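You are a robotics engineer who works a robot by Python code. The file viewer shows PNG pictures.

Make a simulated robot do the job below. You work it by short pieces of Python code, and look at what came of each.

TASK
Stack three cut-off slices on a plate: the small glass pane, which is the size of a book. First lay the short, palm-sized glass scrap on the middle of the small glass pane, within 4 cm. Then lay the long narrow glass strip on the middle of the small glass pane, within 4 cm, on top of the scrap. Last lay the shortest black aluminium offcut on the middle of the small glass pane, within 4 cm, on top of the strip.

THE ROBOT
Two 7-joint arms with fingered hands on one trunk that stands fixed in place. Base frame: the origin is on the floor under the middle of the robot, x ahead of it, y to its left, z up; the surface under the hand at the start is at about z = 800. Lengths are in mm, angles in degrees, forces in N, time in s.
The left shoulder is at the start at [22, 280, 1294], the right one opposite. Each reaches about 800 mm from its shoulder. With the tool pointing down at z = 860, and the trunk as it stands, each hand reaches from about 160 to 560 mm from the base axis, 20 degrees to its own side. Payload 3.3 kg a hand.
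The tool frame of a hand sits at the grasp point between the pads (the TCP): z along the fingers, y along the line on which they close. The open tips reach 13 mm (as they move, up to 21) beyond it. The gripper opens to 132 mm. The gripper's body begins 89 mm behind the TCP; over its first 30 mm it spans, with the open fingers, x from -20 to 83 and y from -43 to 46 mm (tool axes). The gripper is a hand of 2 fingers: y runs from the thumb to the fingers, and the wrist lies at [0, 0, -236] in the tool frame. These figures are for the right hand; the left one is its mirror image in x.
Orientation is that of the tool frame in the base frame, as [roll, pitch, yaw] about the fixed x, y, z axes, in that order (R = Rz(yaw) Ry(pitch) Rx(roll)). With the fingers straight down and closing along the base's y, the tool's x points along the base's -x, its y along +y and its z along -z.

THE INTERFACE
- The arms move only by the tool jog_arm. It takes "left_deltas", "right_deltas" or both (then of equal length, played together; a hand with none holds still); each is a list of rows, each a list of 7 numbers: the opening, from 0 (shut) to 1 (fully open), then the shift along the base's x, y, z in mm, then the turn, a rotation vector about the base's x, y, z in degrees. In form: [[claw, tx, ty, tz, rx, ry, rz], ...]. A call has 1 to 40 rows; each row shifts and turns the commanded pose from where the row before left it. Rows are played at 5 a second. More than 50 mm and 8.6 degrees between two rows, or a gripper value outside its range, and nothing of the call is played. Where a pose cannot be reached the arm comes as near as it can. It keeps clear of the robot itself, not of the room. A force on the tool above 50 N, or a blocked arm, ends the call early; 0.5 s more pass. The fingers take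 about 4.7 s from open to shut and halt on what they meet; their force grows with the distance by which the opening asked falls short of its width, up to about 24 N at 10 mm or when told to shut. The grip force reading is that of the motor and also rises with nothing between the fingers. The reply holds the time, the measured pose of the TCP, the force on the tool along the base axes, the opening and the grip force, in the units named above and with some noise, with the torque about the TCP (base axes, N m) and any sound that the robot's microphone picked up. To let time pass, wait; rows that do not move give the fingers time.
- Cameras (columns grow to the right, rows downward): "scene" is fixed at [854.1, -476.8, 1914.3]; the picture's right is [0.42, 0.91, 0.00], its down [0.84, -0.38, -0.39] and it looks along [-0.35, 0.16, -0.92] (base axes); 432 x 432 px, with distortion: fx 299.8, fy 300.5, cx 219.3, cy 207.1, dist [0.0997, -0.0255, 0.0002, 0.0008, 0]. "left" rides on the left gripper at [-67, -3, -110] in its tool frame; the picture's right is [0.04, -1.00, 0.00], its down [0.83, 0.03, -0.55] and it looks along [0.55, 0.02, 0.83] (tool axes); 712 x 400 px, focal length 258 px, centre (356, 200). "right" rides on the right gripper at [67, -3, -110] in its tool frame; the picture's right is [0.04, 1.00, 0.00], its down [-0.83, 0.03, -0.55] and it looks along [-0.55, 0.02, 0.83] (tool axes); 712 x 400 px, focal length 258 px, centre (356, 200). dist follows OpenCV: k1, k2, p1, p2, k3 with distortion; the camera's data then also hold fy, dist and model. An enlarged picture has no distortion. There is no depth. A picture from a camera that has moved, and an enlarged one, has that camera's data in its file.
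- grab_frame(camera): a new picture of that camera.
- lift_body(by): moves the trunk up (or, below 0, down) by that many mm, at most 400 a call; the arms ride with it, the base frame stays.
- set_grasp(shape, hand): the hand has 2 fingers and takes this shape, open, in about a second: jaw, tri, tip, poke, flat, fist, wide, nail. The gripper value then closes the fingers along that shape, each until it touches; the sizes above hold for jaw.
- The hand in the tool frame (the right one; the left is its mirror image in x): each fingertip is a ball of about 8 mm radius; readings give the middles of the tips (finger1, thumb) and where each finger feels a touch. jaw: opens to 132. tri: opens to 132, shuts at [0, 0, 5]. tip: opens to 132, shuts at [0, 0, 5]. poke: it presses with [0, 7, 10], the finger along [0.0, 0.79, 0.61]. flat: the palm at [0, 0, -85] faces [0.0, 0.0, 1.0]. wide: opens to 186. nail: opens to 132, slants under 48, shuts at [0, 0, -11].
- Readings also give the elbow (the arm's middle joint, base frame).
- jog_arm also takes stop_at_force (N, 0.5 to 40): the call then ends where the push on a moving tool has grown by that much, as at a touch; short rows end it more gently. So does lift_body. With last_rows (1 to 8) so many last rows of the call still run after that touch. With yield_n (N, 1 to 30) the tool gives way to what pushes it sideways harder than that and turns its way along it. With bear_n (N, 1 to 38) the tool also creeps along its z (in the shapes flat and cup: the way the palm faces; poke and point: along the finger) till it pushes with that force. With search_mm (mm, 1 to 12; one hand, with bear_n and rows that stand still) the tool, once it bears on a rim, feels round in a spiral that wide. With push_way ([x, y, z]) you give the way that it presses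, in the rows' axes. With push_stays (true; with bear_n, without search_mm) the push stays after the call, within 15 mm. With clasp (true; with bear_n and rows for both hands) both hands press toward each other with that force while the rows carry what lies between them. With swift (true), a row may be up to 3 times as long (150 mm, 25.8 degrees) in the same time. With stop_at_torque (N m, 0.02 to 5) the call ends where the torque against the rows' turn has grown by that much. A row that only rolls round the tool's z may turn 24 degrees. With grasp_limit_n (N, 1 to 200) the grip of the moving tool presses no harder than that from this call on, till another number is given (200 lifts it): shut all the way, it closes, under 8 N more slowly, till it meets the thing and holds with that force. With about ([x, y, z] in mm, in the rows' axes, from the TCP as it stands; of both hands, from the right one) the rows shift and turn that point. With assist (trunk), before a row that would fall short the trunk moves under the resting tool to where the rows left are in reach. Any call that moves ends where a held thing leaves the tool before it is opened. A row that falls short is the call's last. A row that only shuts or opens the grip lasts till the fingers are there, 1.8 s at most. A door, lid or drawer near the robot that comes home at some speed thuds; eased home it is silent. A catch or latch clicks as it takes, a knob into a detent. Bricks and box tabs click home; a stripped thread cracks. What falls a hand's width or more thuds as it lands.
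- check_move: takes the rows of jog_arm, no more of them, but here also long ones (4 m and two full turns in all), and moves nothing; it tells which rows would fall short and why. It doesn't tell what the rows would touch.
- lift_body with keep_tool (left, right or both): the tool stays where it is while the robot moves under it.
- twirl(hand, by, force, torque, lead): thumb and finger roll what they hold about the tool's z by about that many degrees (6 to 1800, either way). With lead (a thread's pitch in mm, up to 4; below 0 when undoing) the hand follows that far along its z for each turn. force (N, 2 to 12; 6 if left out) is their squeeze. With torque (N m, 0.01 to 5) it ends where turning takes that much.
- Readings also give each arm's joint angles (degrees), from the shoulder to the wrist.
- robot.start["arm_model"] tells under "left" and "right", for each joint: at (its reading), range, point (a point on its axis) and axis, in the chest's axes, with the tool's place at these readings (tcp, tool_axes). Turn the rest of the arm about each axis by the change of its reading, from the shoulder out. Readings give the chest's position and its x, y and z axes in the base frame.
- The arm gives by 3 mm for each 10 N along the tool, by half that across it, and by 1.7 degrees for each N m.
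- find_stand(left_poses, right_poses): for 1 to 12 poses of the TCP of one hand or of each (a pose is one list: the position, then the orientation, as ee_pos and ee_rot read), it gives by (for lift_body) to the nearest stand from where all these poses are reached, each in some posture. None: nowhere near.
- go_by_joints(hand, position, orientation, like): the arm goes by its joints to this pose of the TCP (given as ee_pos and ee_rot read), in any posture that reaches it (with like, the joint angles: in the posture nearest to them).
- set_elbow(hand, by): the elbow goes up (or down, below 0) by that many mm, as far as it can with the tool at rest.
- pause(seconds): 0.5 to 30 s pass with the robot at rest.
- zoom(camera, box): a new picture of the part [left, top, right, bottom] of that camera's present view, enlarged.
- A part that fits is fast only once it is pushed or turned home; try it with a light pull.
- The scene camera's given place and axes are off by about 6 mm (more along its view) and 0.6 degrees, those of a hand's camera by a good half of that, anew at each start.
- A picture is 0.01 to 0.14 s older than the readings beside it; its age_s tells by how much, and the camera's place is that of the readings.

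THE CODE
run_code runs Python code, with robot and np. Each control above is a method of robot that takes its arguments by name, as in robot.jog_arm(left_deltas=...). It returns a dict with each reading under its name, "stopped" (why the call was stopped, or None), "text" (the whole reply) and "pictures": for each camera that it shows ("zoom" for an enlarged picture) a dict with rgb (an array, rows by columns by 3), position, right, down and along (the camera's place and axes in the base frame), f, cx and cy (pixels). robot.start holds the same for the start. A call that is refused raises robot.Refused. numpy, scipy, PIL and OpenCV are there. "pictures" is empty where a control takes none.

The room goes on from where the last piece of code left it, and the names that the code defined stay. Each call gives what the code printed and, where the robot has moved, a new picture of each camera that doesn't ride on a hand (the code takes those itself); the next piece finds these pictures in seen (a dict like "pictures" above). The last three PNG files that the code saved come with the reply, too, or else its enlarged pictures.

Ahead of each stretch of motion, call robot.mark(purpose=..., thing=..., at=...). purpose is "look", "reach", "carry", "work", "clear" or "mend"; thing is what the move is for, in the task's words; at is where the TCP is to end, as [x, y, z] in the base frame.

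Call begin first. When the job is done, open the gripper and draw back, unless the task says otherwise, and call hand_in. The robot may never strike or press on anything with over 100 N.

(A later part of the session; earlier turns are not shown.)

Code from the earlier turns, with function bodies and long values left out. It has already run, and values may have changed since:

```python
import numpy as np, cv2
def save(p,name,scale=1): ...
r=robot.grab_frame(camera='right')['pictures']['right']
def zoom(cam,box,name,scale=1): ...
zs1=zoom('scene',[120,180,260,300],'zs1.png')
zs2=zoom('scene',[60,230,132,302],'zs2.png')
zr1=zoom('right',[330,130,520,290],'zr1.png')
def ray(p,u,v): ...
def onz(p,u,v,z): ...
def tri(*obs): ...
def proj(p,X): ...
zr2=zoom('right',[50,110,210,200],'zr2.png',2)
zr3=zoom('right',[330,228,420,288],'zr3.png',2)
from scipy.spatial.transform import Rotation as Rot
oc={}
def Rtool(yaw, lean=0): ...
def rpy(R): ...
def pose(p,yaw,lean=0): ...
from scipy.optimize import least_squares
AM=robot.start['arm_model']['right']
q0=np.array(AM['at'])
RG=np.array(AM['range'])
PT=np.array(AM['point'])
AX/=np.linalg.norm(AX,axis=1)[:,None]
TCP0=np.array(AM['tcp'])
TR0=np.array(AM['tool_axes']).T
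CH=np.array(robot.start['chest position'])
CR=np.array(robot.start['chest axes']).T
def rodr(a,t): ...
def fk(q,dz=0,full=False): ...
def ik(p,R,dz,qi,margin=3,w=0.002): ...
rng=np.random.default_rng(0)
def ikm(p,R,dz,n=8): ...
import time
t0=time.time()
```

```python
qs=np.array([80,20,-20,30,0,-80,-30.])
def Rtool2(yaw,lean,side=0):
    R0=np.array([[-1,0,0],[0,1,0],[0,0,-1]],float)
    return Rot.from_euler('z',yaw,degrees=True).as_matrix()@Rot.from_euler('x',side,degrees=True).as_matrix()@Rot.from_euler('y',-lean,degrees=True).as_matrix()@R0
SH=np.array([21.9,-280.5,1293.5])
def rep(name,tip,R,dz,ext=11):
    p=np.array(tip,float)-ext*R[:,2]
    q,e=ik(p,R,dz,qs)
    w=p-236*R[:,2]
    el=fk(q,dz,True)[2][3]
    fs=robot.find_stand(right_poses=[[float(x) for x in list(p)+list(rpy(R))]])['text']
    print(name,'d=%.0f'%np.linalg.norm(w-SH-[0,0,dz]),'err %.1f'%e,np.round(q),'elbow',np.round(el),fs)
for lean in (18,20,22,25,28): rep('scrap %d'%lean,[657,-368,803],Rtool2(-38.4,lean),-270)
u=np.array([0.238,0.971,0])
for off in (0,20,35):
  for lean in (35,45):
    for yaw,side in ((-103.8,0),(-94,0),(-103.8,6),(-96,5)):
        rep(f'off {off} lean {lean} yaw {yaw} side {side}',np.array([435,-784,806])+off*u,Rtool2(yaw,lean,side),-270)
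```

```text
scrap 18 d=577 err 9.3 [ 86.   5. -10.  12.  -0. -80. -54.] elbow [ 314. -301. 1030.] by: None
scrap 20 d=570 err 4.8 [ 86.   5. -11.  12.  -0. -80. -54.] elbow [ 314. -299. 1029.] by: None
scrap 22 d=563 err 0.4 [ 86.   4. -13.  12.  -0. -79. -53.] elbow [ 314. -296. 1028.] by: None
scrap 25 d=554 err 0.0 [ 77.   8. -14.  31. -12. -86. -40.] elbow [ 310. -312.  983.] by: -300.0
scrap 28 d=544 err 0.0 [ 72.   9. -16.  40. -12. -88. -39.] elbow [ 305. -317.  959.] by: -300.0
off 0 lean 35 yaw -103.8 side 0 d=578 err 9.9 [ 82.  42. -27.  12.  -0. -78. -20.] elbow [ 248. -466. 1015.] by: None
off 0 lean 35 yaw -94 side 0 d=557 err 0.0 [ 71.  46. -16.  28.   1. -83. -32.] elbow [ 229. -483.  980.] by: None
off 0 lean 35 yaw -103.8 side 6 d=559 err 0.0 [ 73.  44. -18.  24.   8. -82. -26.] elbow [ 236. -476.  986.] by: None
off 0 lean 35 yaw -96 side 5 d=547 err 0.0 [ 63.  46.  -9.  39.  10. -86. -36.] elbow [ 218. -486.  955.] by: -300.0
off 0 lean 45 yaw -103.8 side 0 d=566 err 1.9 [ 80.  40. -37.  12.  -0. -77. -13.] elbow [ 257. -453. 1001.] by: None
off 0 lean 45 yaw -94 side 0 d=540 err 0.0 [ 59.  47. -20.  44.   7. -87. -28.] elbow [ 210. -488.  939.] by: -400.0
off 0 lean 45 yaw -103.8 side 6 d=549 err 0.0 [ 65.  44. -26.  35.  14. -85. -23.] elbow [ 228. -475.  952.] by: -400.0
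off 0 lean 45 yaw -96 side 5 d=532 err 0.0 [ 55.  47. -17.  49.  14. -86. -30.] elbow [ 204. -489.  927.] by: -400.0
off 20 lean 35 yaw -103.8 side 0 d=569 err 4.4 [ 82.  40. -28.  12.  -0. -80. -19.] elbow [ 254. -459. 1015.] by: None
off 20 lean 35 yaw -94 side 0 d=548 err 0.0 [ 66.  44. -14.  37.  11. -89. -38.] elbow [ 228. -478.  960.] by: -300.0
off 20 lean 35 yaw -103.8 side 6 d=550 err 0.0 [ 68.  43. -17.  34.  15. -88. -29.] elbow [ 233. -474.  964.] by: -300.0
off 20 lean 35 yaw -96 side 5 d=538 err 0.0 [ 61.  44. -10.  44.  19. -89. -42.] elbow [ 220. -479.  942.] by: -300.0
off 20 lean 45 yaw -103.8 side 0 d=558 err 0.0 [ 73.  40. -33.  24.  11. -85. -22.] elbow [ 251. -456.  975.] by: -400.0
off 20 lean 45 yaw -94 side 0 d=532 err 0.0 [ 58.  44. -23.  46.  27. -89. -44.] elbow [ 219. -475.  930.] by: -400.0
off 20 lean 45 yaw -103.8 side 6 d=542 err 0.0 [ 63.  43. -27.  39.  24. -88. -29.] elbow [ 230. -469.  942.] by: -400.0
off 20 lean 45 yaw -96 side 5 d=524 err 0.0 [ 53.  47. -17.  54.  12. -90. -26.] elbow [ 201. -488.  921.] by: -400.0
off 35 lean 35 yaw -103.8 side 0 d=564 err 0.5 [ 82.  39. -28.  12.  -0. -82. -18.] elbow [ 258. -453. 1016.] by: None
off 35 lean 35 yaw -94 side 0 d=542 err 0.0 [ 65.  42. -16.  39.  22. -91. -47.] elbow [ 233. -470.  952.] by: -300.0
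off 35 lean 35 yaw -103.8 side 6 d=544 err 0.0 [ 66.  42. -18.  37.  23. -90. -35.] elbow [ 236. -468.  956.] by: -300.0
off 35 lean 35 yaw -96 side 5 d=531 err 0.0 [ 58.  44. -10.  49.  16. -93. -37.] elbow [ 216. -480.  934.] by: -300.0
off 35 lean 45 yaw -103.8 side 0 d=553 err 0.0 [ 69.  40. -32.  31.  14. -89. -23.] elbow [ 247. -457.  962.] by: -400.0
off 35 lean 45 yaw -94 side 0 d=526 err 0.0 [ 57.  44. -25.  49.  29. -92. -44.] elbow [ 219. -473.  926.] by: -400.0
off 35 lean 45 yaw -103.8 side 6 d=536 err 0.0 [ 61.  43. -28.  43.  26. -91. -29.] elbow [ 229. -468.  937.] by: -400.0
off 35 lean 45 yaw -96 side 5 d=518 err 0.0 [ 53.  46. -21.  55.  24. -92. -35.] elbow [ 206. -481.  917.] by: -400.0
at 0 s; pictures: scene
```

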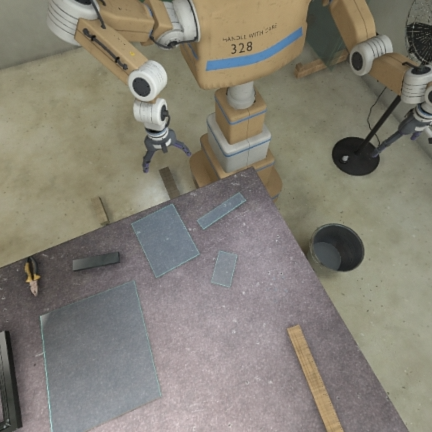

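```python
DZ=-260
Rs=Rtool2(-38.4,26)
pg=np.array([655,-369,803.])-12*Rs[:,2]
pre=pg-110*Rs[:,2]
print(pg,pre)
for qi in ([70,25,-45,55,0,-85,-10],[60,15,-20,55,0,-95,-35],[80,30,-70,55,-20,-70,0]):
    q,e=ik(pre,Rs,DZ,np.array(qi,float)); print(np.round(q),e,fk(q,DZ,True)[2][3])
    for s_ in np.linspace(0,1,11):
        qq=q0+(q-q0)*s_;p,R,pts=fk(qq,0,True)
        print('   ',np.round(p),np.round(R[:,2],2),np.round(pts[3]))
```

```text
[ 650.88 -365.73  813.79] [ 613.09 -335.78  912.65]
[  74.    6.  -11.   57.  -10. -110.  -43.] 9.388523678324706e-05 [ 308.14 -305.62  978.96]
    [ 305. -424. 1080.] [ 0.  0. -1.] [ 123. -501. 1457.]
    [ 399. -460. 1117.] [ 0.41  0.05 -0.91] [  82. -537. 1420.]
    [ 467. -518. 1169.] [ 0.71 -0.01 -0.7 ] [  55. -561. 1369.]
    [ 505. -586. 1210.] [ 0.86 -0.16 -0.48] [  48. -571. 1311.]
    [ 522. -648. 1224.] [ 0.88 -0.34 -0.34] [  62. -568. 1254.]
    [ 535. -686. 1208.] [ 0.81 -0.49 -0.31] [  94. -550. 1206.]
    [ 554. -685. 1173.] [ 0.72 -0.57 -0.39] [ 140. -520. 1173.]
    [ 582. -641. 1139.] [ 0.63 -0.56 -0.54] [ 192. -478. 1161.]
    [ 611. -559. 1124.] [ 0.55 -0.48 -0.69] [ 243. -427. 1169.]
    [ 625. -452. 1136.] [ 0.45 -0.36 -0.81] [ 284. -368. 1197.]
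    [ 613. -336. 1173.] [ 0.34 -0.27 -0.9 ] [ 308. -306. 1239.]
[  74.    6.  -13.   57.   -5. -110.  -47.] 3.075858275773624e-05 [ 307.96 -306.07  978.2 ]
    [ 305. -424. 1080.] [ 0.  0. -1.] [ 123. -501. 1457.]
    [ 400. -459. 1117.] [ 0.41  0.05 -0.91] [  82. -537. 1420.]
    [ 469. -516. 1169.] [ 0.72 -0.01 -0.7 ] [  55. -561. 1370.]
    [ 508. -584. 1212.] [ 0.87 -0.15 -0.47] [  48. -571. 1311.]
    [ 525. -647. 1227.] [ 0.89 -0.34 -0.32] [  62. -568. 1254.]
    [ 537. -686. 1212.] [ 0.82 -0.5  -0.29] [  94. -550. 1206.]
    [ 556. -687. 1177.] [ 0.72 -0.58 -0.37] [ 139. -520. 1173.]
    [ 583. -644. 1143.] [ 0.63 -0.58 -0.52] [ 192. -478. 1161.]
    [ 611. -562. 1126.] [ 0.54 -0.49 -0.68] [ 242. -427. 1169.]
    [ 625. -454. 1137.] [ 0.45 -0.37 -0.81] [ 283. -369. 1196.]
    [ 613. -336. 1173.] [ 0.34 -0.27 -0.9 ] [ 308. -306. 1238.]
[  75.    5.   -6.   55.  -22. -110.  -34.] 0.00016141478494728292 [ 308.98 -304.47  983.  ]
    [ 305. -424. 1080.] [ 0.  0. -1.] [ 123. -501. 1457.]
    [ 398. -463. 1119.] [ 0.41  0.04 -0.91] [  81. -537. 1420.]
    [ 462. -523. 1169.] [ 0.7  -0.03 -0.72] [  55. -561. 1369.]
    [ 498. -592. 1207.] [ 0.84 -0.17 -0.51] [  48. -571. 1311.]
    [ 514. -653. 1217.] [ 0.86 -0.34 -0.38] [  62. -568. 1254.]
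    [ 528. -687. 1198.] [ 0.8  -0.48 -0.36] [  95. -550. 1206.]
    [ 549. -683. 1163.] [ 0.72 -0.54 -0.44] [ 141. -519. 1174.]
    [ 579. -637. 1130.] [ 0.63 -0.52 -0.58] [ 194. -477. 1162.]
    [ 609. -553. 1118.] [ 0.55 -0.44 -0.71] [ 244. -426. 1171.]
    [ 624. -448. 1133.] [ 0.45 -0.34 -0.83] [ 285. -367. 1200.]
    [ 613. -336. 1173.] [ 0.34 -0.27 -0.9 ] [ 309. -304. 1243.]
at 0 s; pictures: none, as the robot has not moved
```

```python
def L(x): return [float(v) for v in x]
robot.mark(purpose='reach',thing='short, palm-sized glass scrap',at=L(pg))
try:
    res=robot.go_by_joints(hand='right',position=L(pre-[0,0,DZ]),orientation=L(rpy(Rs)),like=[76,14,-30,58,0,-105,-30])
    print(res['text'])
except robot.Refused as e: print('REF',e)
```

```text
t: 4.7
left_ee_pos: [558.0, 278.6, 1053.1]
left_ee_rot: [179.9, -0.2, -180.0]
left_ft_force: [0.2, -0.2, 0.1]
left_wrist_torque: [-0.01, 0.0, 0.05]
left_finger_gap: 131.7
left_gripper_force: 0.1
left_shape: jaw
left_fingertips: [[0.0, 73.9, 5.1], [0.6, -75.0, 5.1]]
left_joint angles: [66.5, 0.8, -7.0, 49.8, 15.0, -116.4, 78.6]
left_elbow: [299.9, 280.6, 1199.8]
right_ee_pos: [612.5, -335.3, 1173.0]
right_ee_rot: [-179.9, 26.0, 141.5]
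right_ft_force: [-0.1, 0.3, 0.2]
right_wrist_torque: [-0.03, -0.01, 0.01]
right_finger_gap: 132.2
right_gripper_force: 0.1
right_shape: jaw
right_fingertips: [[-0.3, 73.8, 5.4], [-0.4, -73.4, 5.1]]
right_joint angles: [73.1, 6.8, -13.9, 60.6, -2.4, -111.8, -48.7]
right_elbow: [305.0, -304.9, 1234.7]
trunk travel left (down, up): [-575.0, 186.0]
chest position: [7.7, -0.3, 1293.6]
chest axes: [[0.9999, 0.0, -0.0124], [0.0, 1.0, 0.0002], [0.0124, -0.0002, 0.9999]]
at 5 s; pictures: scene
```

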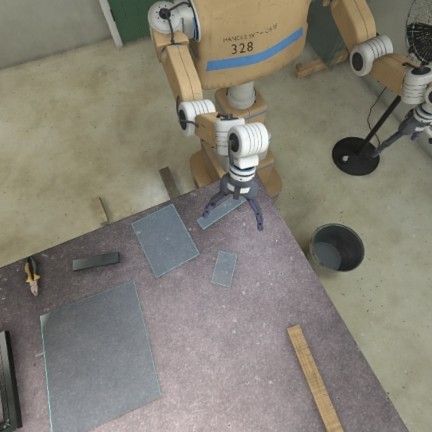

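```python
r1=robot.grab_frame(camera='right')['pictures']['right']; save(r1,'r1.png',2)
c=proj(r1,[657,-368,798]); print(c)
z1a=zoom('right',[int(c[0]-100),max(0,int(c[1]-70)),int(c[0]+100),max(0,int(c[1]-70))+140],'z1a.png',2)
z1b=zoom('right',[0,100,260,400],'z1b.png',2)
```

```text
[360.68 -11.52]
z1a.png (400, 712, 3) {'position': array([ 526.6, -269.9, 1241.6]), 'right': array([ 0.59,  0.81, -0.02]), 'down': array([ 0.42, -0.29,  0.86]), 'along': array([ 0.69, -0.52, -0.51]), 'f': 736.5, 'cx': 344.6, 'cy': 571.4, 'age_s': 0.075}
z1b.png (400, 712, 3) {'position': array([ 526.6, -269.9, 1241.6]), 'right': array([ 0.59,  0.81, -0.02]), 'down': array([ 0.42, -0.29,  0.86]), 'along': array([ 0.69, -0.52, -0.51]), 'f': 343.7, 'cx': 474.7, 'cy': 133.3, 'age_s': 0.075}
at 5 s; pictures: r1.png, z1a.png, z1b.png
```

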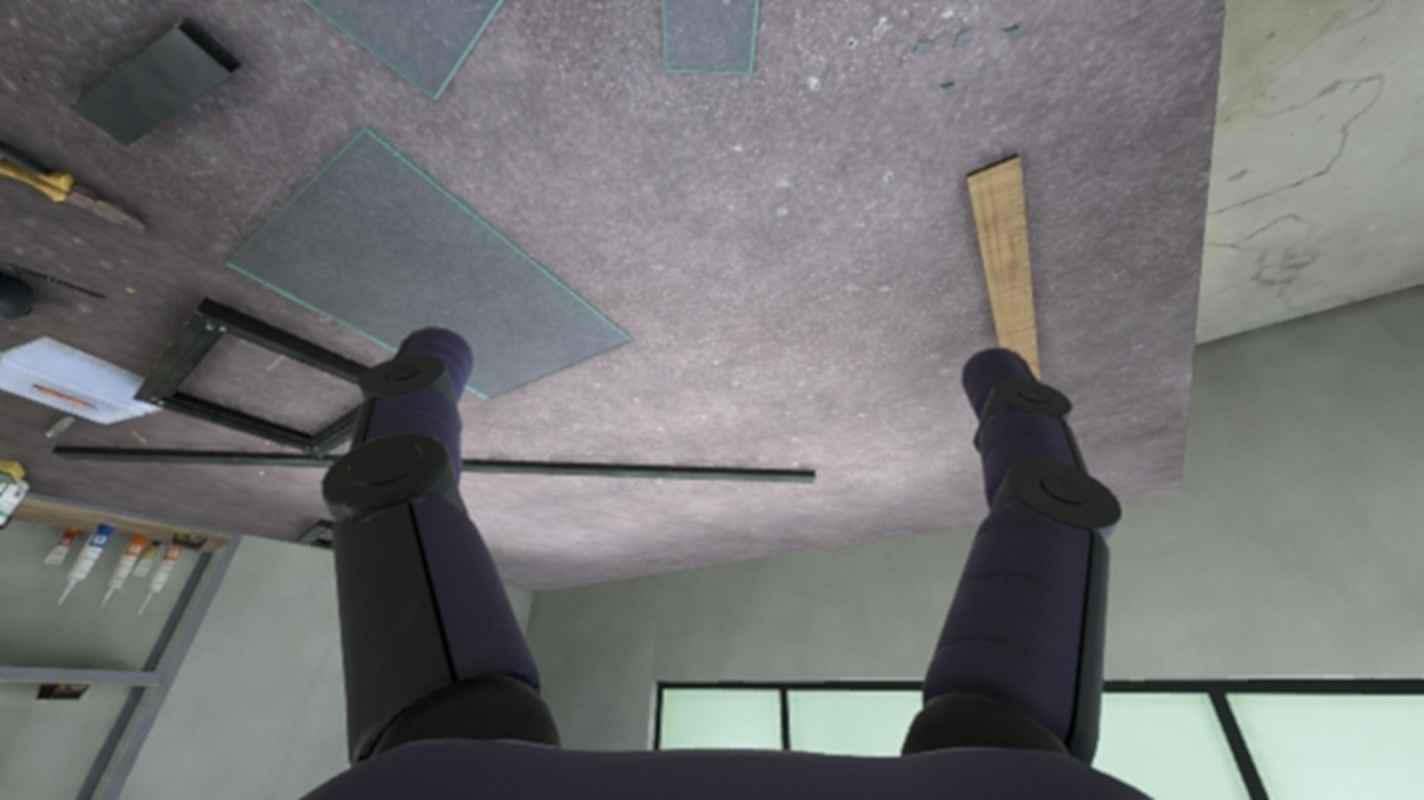

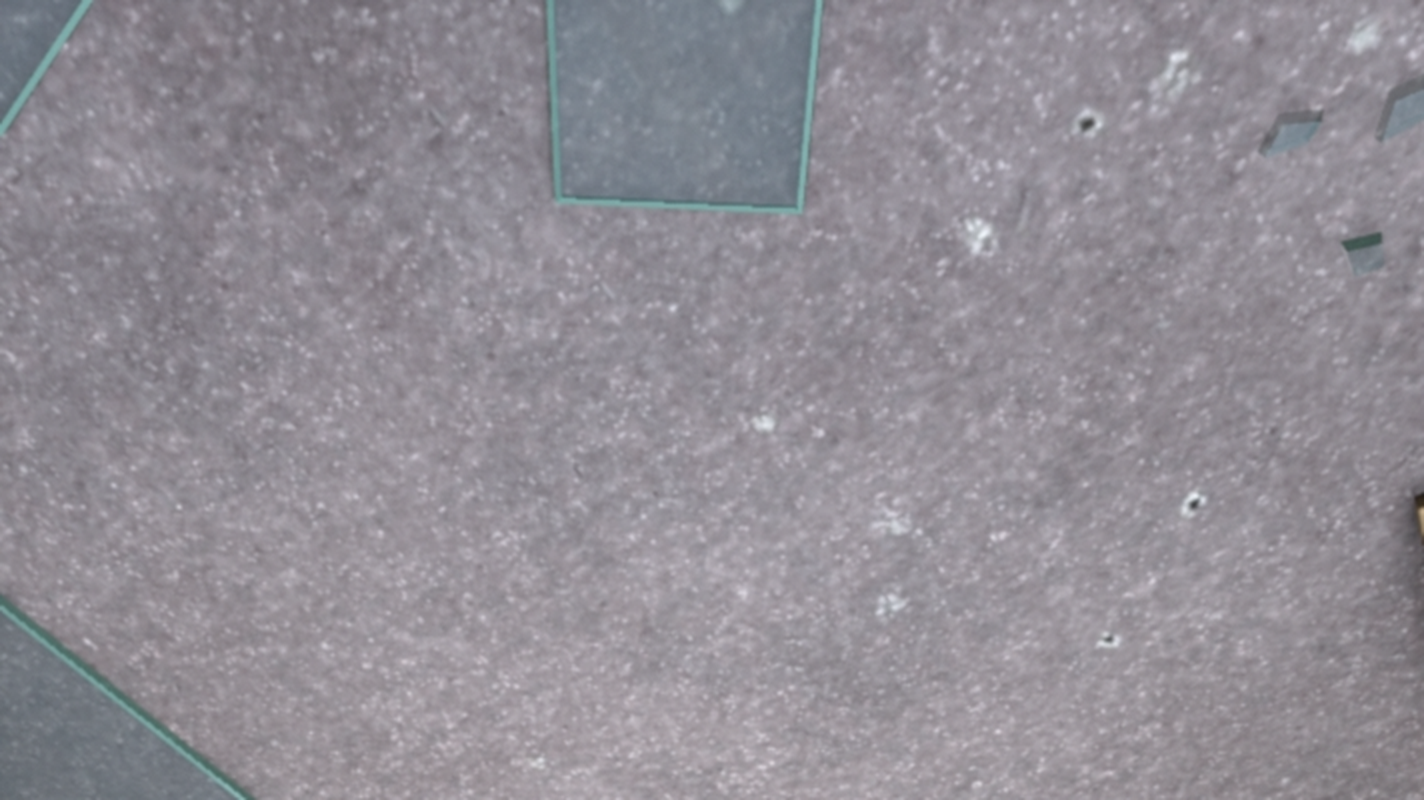

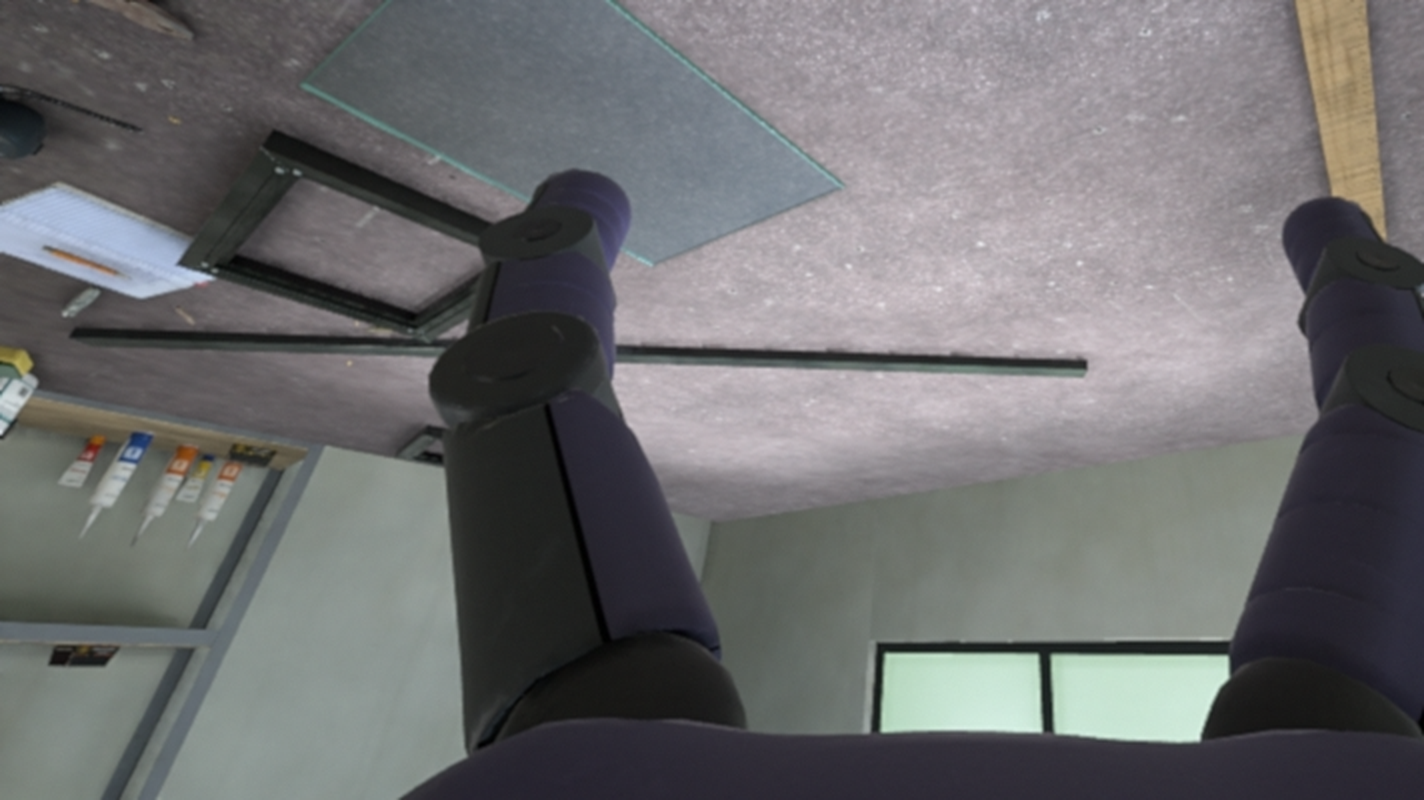

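```python
z1c=zoom('right',[20,0,140,80],'z1c.png',2)
robot.mark(purpose='reach',thing='short, palm-sized glass scrap',at=L(pg))
res=robot.lift_body(by=DZ)
def show(res):
    print('t',res['t'],'stopped',res['stopped'])
    for line in res['text'].split('\n'):
        if not line.startswith('left_') and not line.startswith('t:') and not line.startswith('chest axes') and not line.startswith('trunk'): print(' ',line)
show(res)
r2=robot.grab_frame(camera='right')['pictures']['right']; save(r2,'r2.png',2)
c=proj(r2,[657,-368,798]); print(c)
z2a=zoom('right',[int(c[0]-100),max(0,int(c[1]-95)),int(c[0]+100),max(0,int(c[1]-95))+170],'z2a.png',2)
```

```text
z1c.png (400, 712, 3) {'position': array([ 526.6, -269.9, 1241.6]), 'right': array([ 0.59,  0.81, -0.02]), 'down': array([ 0.42, -0.29,  0.86]), 'along': array([ 0.69, -0.52, -0.51]), 'f': 1288.9, 'cx': 1736.0, 'cy': 1000.0, 'age_s': 0.075}
t 8.6 stopped None
  right_ee_pos: [613.0, -336.5, 913.8]
  right_ee_rot: [-179.9, 26.2, 141.4]
  right_ft_force: [0.5, 0.8, 0.2]
  right_wrist_torque: [-0.01, -0.01, 0.01]
  right_finger_gap: 132.2
  right_gripper_force: 0.0
  right_shape: jaw
  right_fingertips: [[-0.3, 73.8, 5.4], [-0.4, -73.4, 5.1]]
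  right_joint angles: [75.4, 7.7, -14.1, 68.2, -0.9, -116.4, -49.9]
  right_elbow: [322.2, -310.8, 958.7]
  chest position: [25.6, 0.4, 1032.8]
[358.61 115.7 ]
z2a.png (400, 712, 3) {'position': array([ 527.2, -270.5,  981.1]), 'right': array([ 0.6 ,  0.8 , -0.02]), 'down': array([ 0.42, -0.29,  0.86]), 'along': array([ 0.69, -0.52, -0.5 ]), 'f': 606.5, 'cx': 351.3, 'cy': 423.5, 'age_s': 0.064}
at 9 s; pictures: scene, z1c.png, r2.png, z2a.png
```

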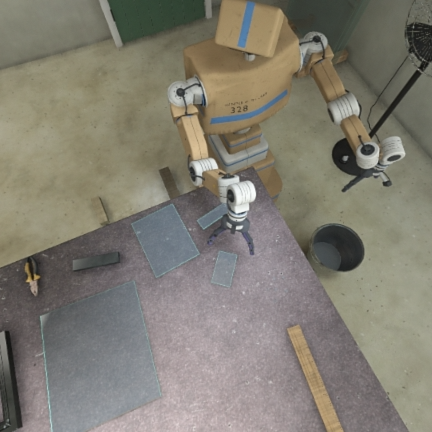

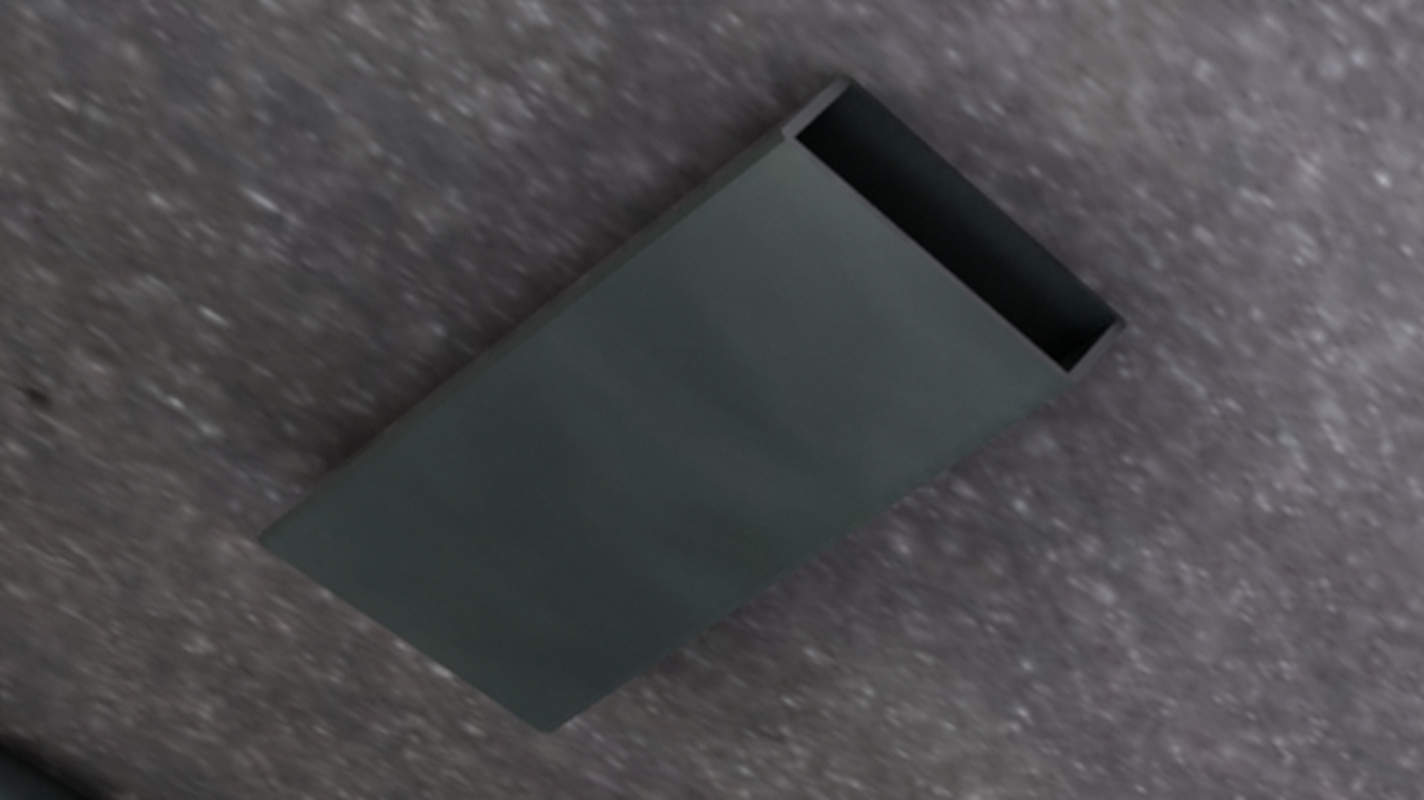

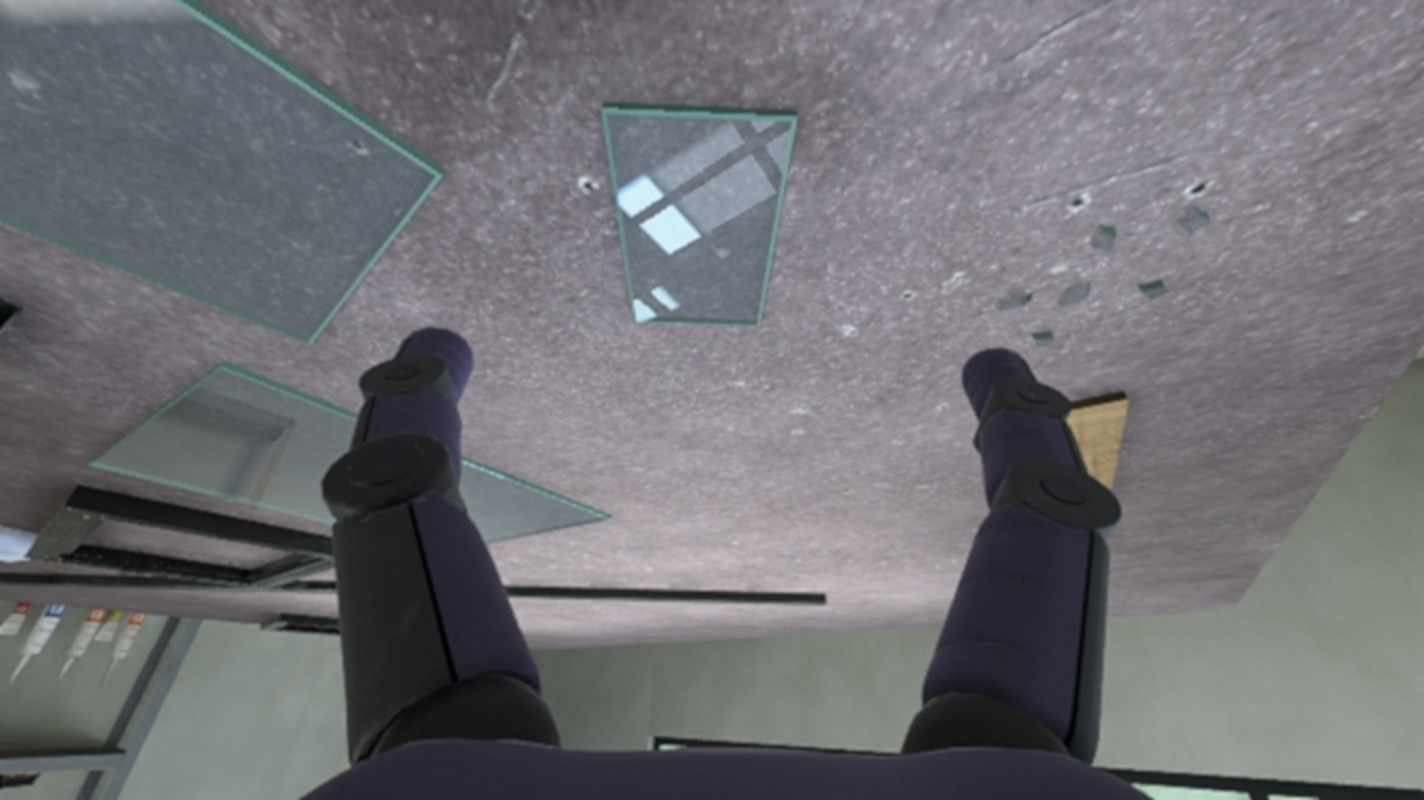

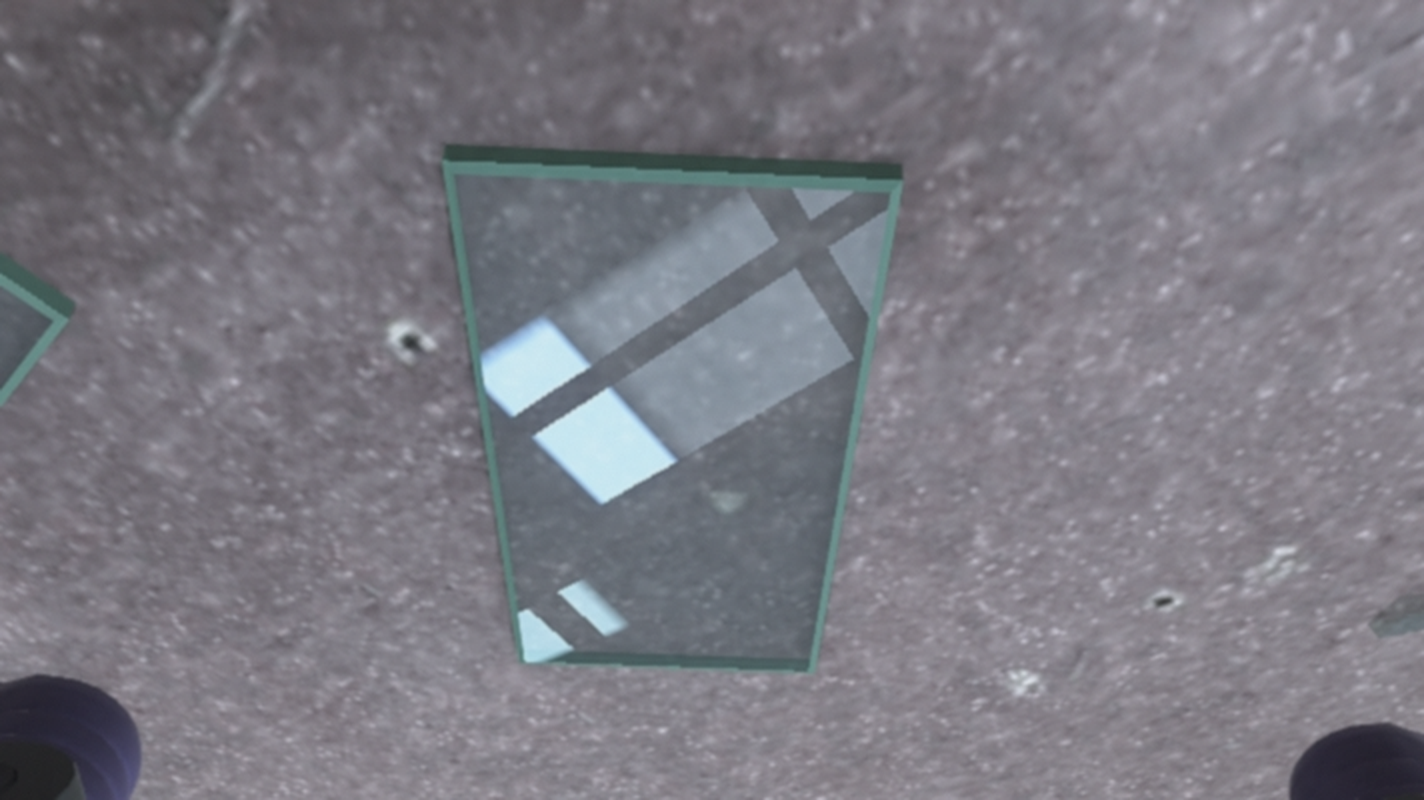

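```python
print(res['chest axes'],res['left_ee_pos'],res['trunk travel left (down, up)'])
H=lambda u,v:(u/2,v/2)
OBS={
 'scrap_a':[(zs1,305,251),(zr3,*H(787,113)),(z2a,*H(444,160))],
 'scrap_b':[(zs1,361,263),(zr3,*H(1111,331)),(z2a,*H(903,181))],
 'scrap_c':[(zs1,339,361),(zr3,*H(598,714)),(z1a,*H(803,213)),(z2a,*H(815,673))],
 'scrap_d':[(zs1,281,348),(zr3,*H(283,531)),(z1a,*H(555,203)),(z2a,*H(521,663))],
 'hole1':[(zs1,289,275),(zr3,*H(570,189)),(z2a,*H(410,342))],
 'hole2':[(zs1,406,357),(z1a,*H(1087,124)),(z2a,*H(1163,601))],
 'pane_c':[(zs1,244,261),(zr1,153.5,244.5),(z2a,*H(74,316))],
 'pane_d':[(zs1,111,331),(r,*H(508,463)),(r1,*H(436,100)),(r2,*H(311,343))],
 'pane_a':[(zs1,35,167),(r,*H(423,212))],
 'pane_b':[(zs1,160,104),(r,*H(666,201))],
 'strip_a':[(zs1,237,156),(zr1,221,99)],'strip_b':[(zs1,256,183),(zr1,229,154)],'strip_c':[(zs1,369,69),(zr1,544,50)],
 'off_a':[(zs2,78,180),(zr2,*H(97,256)),(z1c,*H(258,541))],
 'off_b':[(zs2,341,132),(zr2,*H(1110,489)),(z1c,*H(783,133))],
 'off_c':[(zs2,345,191),(zr2,*H(1128,660)),(z1c,*H(1070,377))],
 'off_d':[(zs2,78,239),(zr2,*H(163,450)),(z1c,*H(548,734))],
 'off_b0':[(zs2,350,139),(zr2,*H(1162,446)),(z1c,*H(843,74))],
 'off_c0':[(zs2,353,197),(zr2,*H(1180,618)),(z1c,*H(1127,322))],
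}
def corr(p,par):
    B=np.array([p['right'],p['down'],p['along']],float).T
    B2=B@Rot.from_rotvec(np.radians(par[3:6])).as_matrix()
    q=dict(p);q['position']=np.array(p['position'])+B@par[:3];q['right'],q['down'],q['along']=B2.T
    return q
def is_scene(p): return p['position'][2]>1800
def BA():
    keys=list(OBS)
    X0=np.array([tri(*OBS[k])[0] for k in keys])
    def f(x):
        hs,ss=x[:6],x[6:12];X=x[12:].reshape(-1,3)
        out=list(hs[:3]/2.5)+list(hs[3:]/0.3)+list(ss[:3]/6)+list(ss[3:]/0.5)
        for k,Xi in zip(keys,X):
            for p,u,v in OBS[k]:
                pc=corr(p,ss if is_scene(p) else hs)
                sig=np.hypot(0.7,p['f']*0.0015)
                out+=list((proj(pc,Xi)-[u,v])/sig)
        zz=[Xi[2] for k,Xi in zip(keys,X) if k[:4] in('scra','pane','stri')]
        out+=list((np.array(zz)-np.mean(zz))/0.7)
        return np.array(out)
    s=least_squares(f,np.r_[np.zeros(12),X0.ravel()])
    print('cost',s.cost,len(s.fun),'hand',s.x[:6],'scene',s.x[6:12])
    return s.x[:6],s.x[6:12],dict(zip(keys,s.x[12:].reshape(-1,3)))
HP,SP,PTS=BA()
for k,v in PTS.items(): print(k,v)
def rect(P):
    a,b,c,d=P;cen=(a+b+c+d)/4;u=(d-a+c-b)/2;w=(b-a+c-d)/2
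    print('centre',cen,'len %.1f wid %.1f'%(np.linalg.norm(u),np.linalg.norm(w)),'heading %.1f'%np.degrees(np.arctan2(u[1],u[0])))
    return cen
cs=rect([PTS['scrap_'+k] for k in 'abcd']);cp=rect([PTS['pane_'+k] for k in 'abcd']);co=rect([PTS['off_'+k] for k in 'bcda'])
pc=corr(z2a,HP)
for th in (3,4,5,6): print(th,2*proj(pc,PTS['scrap_a']),2*proj(pc,PTS['scrap_a']-[0,0,th]))
z2b=zoom('right',[290,35,410,100],'z2b.png',2)
# fingertip check
Rn=Rot.from_euler('xyz',res['right_ee_rot'],degrees=True).as_matrix()
for t in res['right_fingertips']:
    X=np.array(res['right_ee_pos'])+Rn@t
    print(2*proj(r2,X),2*proj(corr(r2,HP),X))
```

```text
[[0.9947, 0.0, -0.1029], [0.0, 1.0, 0.0003], [0.1029, -0.0003, 0.9947]] [557.4, 279.6, 793.4] [-315.0, 446.0]
cost 11.652152588004514 133 hand [-0.79 -1.15 -2.4  -0.01 -0.46  0.03] scene [-1.8  -0.64  0.47  0.03 -0.57  0.1 ]
scrap_a [ 583.14 -367.35  800.56]
scrap_b [ 626.45 -313.11  800.84]
scrap_c [ 719.56 -387.48  800.72]
scrap_d [ 676.35 -442.18  800.63]
hole1 [ 602.88 -398.3   797.31]
hole2 [ 747.71 -313.94  795.95]
pane_c [ 564.19 -439.69  800.03]
pane_d [ 577.58 -617.    800.68]
pane_a [ 341.32 -635.74  800.59]
pane_b [ 326.95 -458.78  800.6 ]
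strip_a [ 435.47 -396.32  800.61]
strip_b [ 478.53 -387.84  800.59]
strip_c [ 393.29 -191.87  800.33]
off_a [ 393.32 -866.18  817.85]
off_b [ 431.18 -710.89  817.01]
off_c [ 467.65 -720.68  815.86]
off_d [ 430.04 -876.74  816.89]
off_b0 [ 430.79 -711.25  799.44]
off_c0 [ 468.18 -720.8   798.46]
centre [ 651.37 -377.53  800.69] len 119.3 wid 69.6 heading -38.7
centre [ 452.51 -537.8   800.48] len 237.5 wid 177.7 heading 4.6
centre [ 430.55 -793.62  816.9 ] len 160.2 wid 38.0 heading -103.6
3 [444.12 159.86] [446.68 148.46]
4 [444.12 159.86] [447.52 144.71]
5 [444.12 159.86] [448.36 140.97]
6 [444.12 159.86] [449.2  137.25]
z2b.png (400, 712, 3) {'position': array([ 527.2, -270.5,  981.1]), 'right': array([ 0.6 ,  0.8 , -0.02]), 'down': array([ 0.42, -0.29,  0.86]), 'along': array([ 0.69, -0.52, -0.5 ]), 'f': 1529.5, 'cx': 391.6, 'cy': 986.2, 'age_s': 0.064}
[993.48 385.62] [996.83 389.91]
[418.75 366.85] [432.44 372.1 ]
at 9 s; pictures: z2b.png
```

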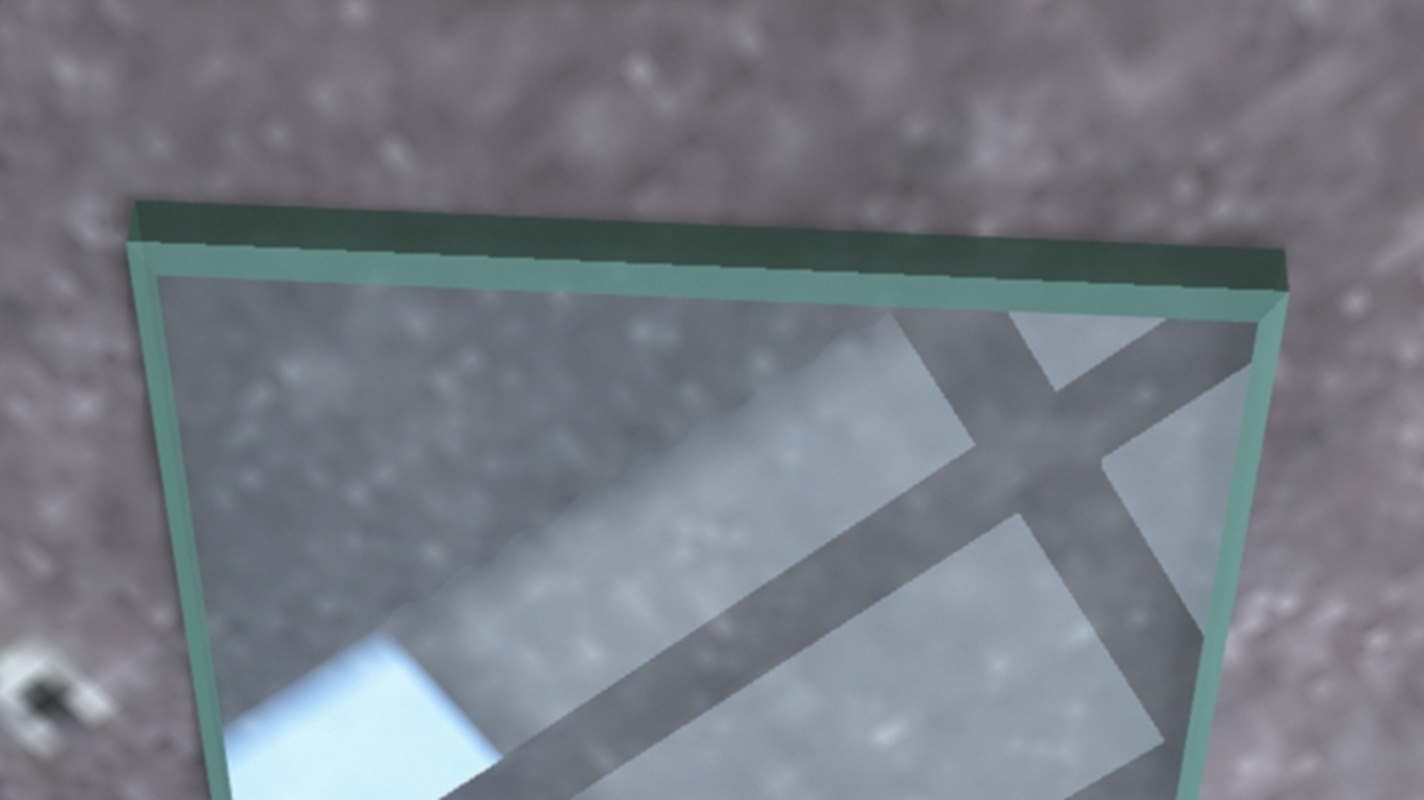

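```python
from scipy.spatial.transform import Slerp
ST=res
def upd(res):
    global ST,CH,CR
    ST=res; CH=np.array(res['chest position']);CR=np.array(res['chest axes']).T
    return res
upd(res)
def cur():
    return np.array(ST['right_ee_pos'],float),Rot.from_euler('xyz',ST['right_ee_rot'],degrees=True).as_matrix()
def ease(s): return 0.5-0.5*np.cos(np.pi*s)
def rows_from(poses,claws):
    p,R=cur();rows=[]
    for (pp,RR),c in zip(poses,claws):
        rows.append(L([c,*(pp-p),*np.degrees(Rot.from_matrix(RR@R.T).as_rotvec())]));p,R=pp,RR
    return rows
def bez(P,s):
    P=[np.array(x,float) for x in P]
    while len(P)>1: P=[a*(1-s)+b*s for a,b in zip(P[:-1],P[1:])]
    return P[0]
def path(pe,Re,n,c0,c1,via=(),rs=(0,1),cs_=(0,1)):
    p,R=cur();sl=Slerp([0,1],Rot.from_matrix([R,Re]))
    poses=[];cl=[]
    for i in range(1,n+1):
        s=ease(i/n)
        sr=ease(np.clip((i/n-rs[0])/(rs[1]-rs[0]),0,1))
        poses.append((bez([p,*via,pe],s),sl(sr).as_matrix()))
        cl.append(c0+(c1-c0)*np.clip((i/n-cs_[0])/(cs_[1]-cs_[0]),0,1))
    return rows_from(poses,cl)
def jog(rows,**k):
    res=upd(robot.jog_arm(right_deltas=rows,**k));show(res);return res
def hand(name='r.png'):
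    p=robot.grab_frame(camera='right')['pictures']['right']; save(p,name,2); return p
def zoom(cam,box,name,scale=2):
    p=robot.zoom(camera=cam,box=box)['pictures']['zoom'];save(p,name,scale);return p
Rs=Rtool2(-38.7,20)
tip=np.array([651.4,-377.5,805.5])
pg=tip-8*Rs[:,2]
rows=path(pg+[0,0,28],Rs,12,1,0.64)
print(robot.check_move(right_deltas=rows+[[0.64,0,0,-30,0,0,0]])['text'])
```

```text
every row is in reach
right fingertips at the last pose, as now bent (base frame): [[698.0, -318.0, 805.0], [606.0, -434.0, 805.0]]
at 9 s; pictures: scene
```

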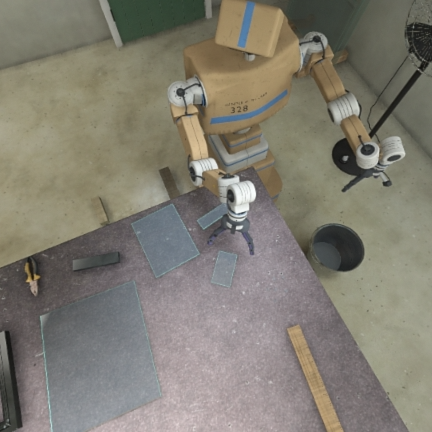

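```python
robot.mark(purpose='reach',thing='short, palm-sized glass scrap',at=L(pg))
res=upd(robot.set_grasp(shape='nail',hand='right'));show(res)
jog(path(pg+[0,0,28],Rs,11,1,0.64,cs_=(0,0.85)))
r3=hand()
zs=zoom('scene',[190,215,262,287],'zs.png')
```

```text
t 9.5 stopped None
  right_ee_pos: [614.8, -335.7, 911.3]
  right_ee_rot: [-180.0, 26.1, 141.5]
  right_ft_force: [0.1, 0.0, 0.5]
  right_wrist_torque: [0.01, 0.0, 0.01]
  right_finger_gap: 132.2
  right_gripper_force: 0.0
  right_shape: nail
  right_fingertips: [[-0.3, 73.8, 5.4], [-0.4, -73.4, 5.1]]
  right_joint angles: [75.4, 7.7, -14.0, 68.2, -1.0, -116.3, -49.9]
  right_elbow: [322.2, -312.4, 957.4]
  chest position: [25.7, 0.3, 1032.8]
t 12.8 stopped None
  right_ee_pos: [648.6, -376.6, 840.6]
  right_ee_rot: [-179.7, 20.2, 141.4]
  right_ft_force: [-0.1, 0.4, -0.3]
  right_wrist_torque: [-0.04, 0.02, 0.01]
  right_finger_gap: 83.8
  right_gripper_force: 0.2
  right_shape: nail
  right_fingertips: [[-0.3, 50.6, 4.7], [-1.0, -51.4, 5.1]]
  right_joint angles: [79.3, 8.6, -9.0, 42.5, -2.2, -99.1, -53.3]
  right_elbow: [324.7, -318.4, 978.5]
  right joints allow a turn about the tool's z of: [260.0, -150.0]
  chest position: [25.8, 0.2, 1032.8]
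at 13 s; pictures: scene, r.png, zs.png
```

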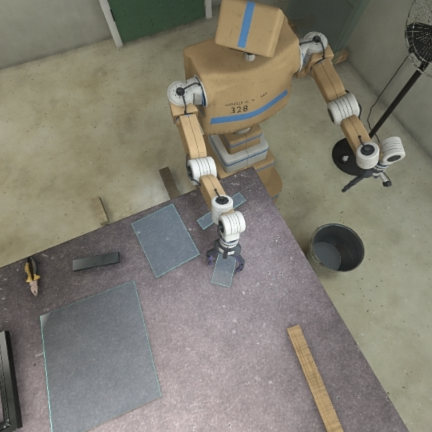

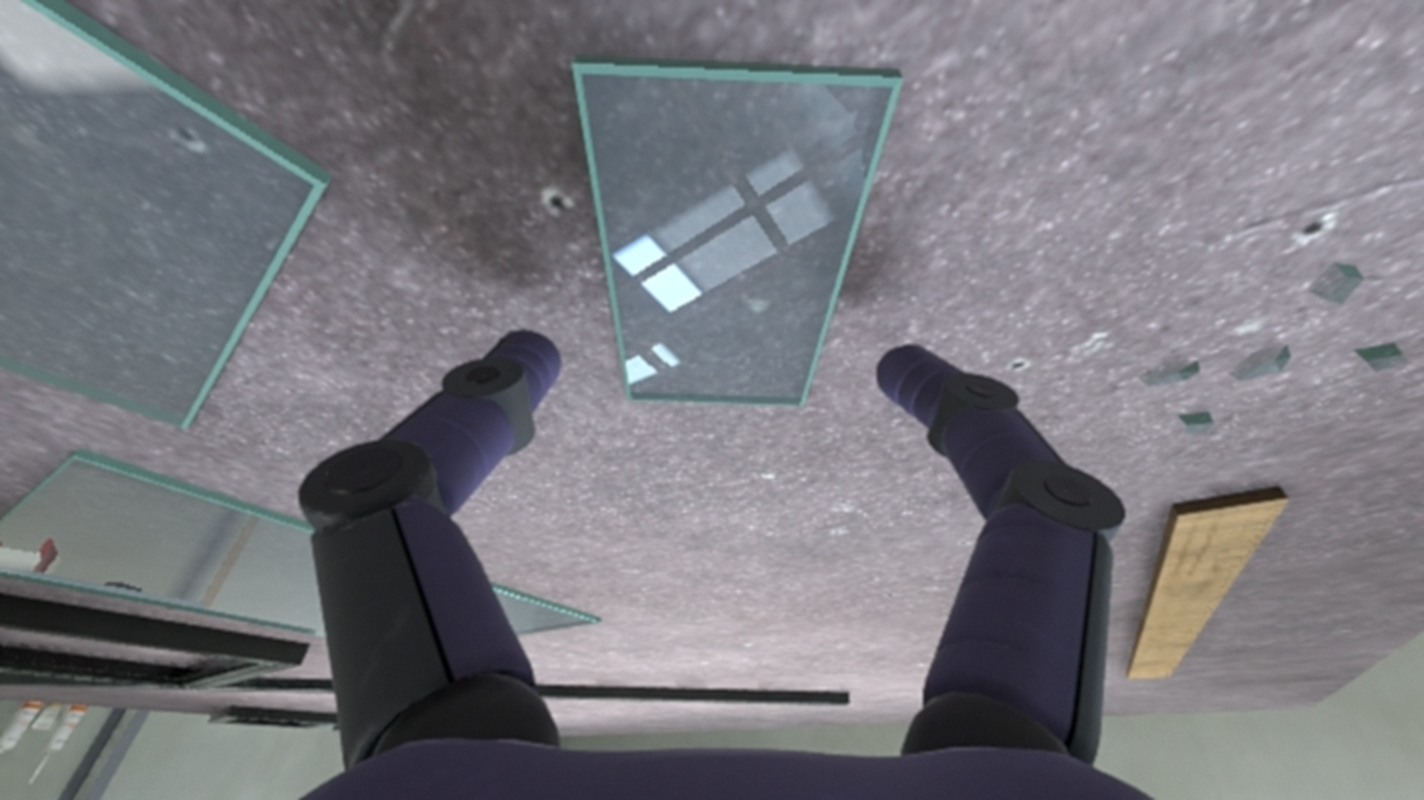

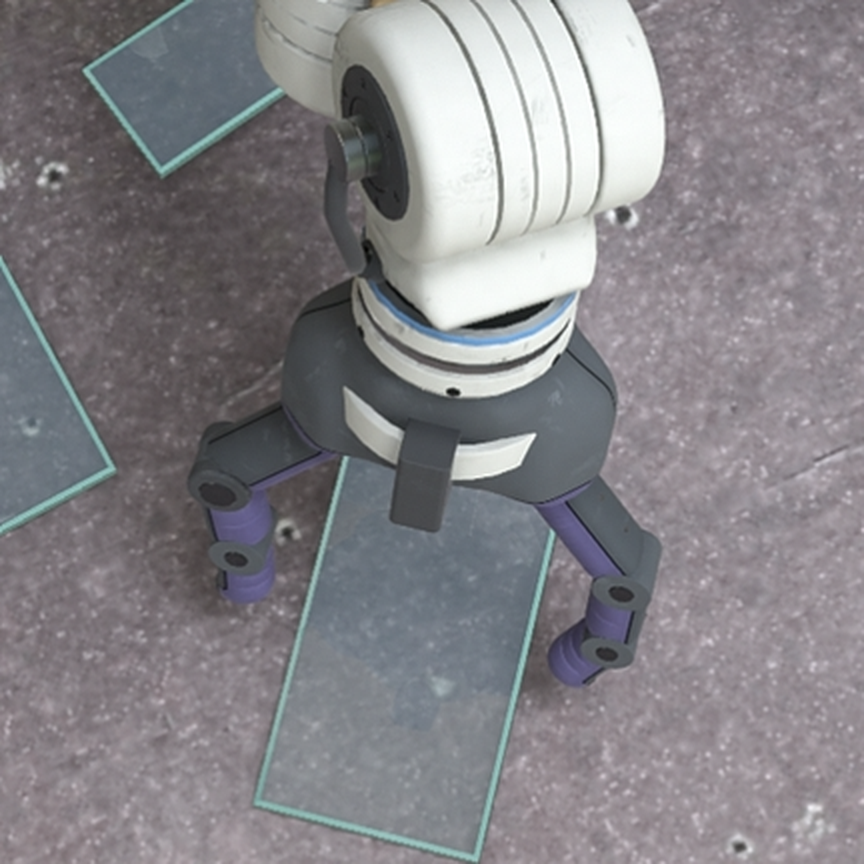

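```python
for k,uv in {'scrap_a':(573,64),'scrap_b':(902,77),'scrap_c':(805,405),'scrap_d':(628,401),'hole1':(556,202),'hole2':(1019,365),'pane_c':(329,184),'pane_d':(187,429)}.items():
    OBS[k].append((r3,*H(*uv)))
HP,SP,PTS=BA()
cs=rect([PTS['scrap_'+k] for k in 'abcd']);cp=rect([PTS['pane_'+k] for k in 'abcd']);co=rect([PTS['off_'+k] for k in 'bcda'])
def tips():
    p,R=cur(); return np.array([p+R@t for t in ST['right_fingertips']])
print(tips(),tips().mean(0))
za=zoom('right',[400,155,520,222],'za.png');zb=zoom('right',[200,150,320,217],'zb.png')
print(2*proj(corr(za,HP),tips()[0]),2*proj(corr(zb,HP),tips()[1]))
print(2*proj(corr(zs,SP),tips()[0]),2*proj(corr(zs,SP),tips()[1]))
```

```text
cost 19.66829539886759 149 hand [-2.76  1.42 -4.97  0.15 -0.15 -0.01] scene [-1.71 -1.59  1.29  0.13 -0.62 -0.17]
centre [ 649.14 -376.38  804.88] len 118.9 wid 69.4 heading -38.4
centre [ 451.88 -536.9   804.59] len 236.8 wid 176.8 heading 4.8
centre [ 431.02 -792.27  819.73] len 159.8 wid 37.9 heading -103.4
[[ 681.71 -338.32  836.04]
 [ 618.55 -418.42  836.41]] [ 650.13 -378.37  836.23]
[628.78 401.82] [764.31 391.17]
[575.33 665.89] [244.5  583.88]
at 13 s; pictures: za.png, zb.png
```

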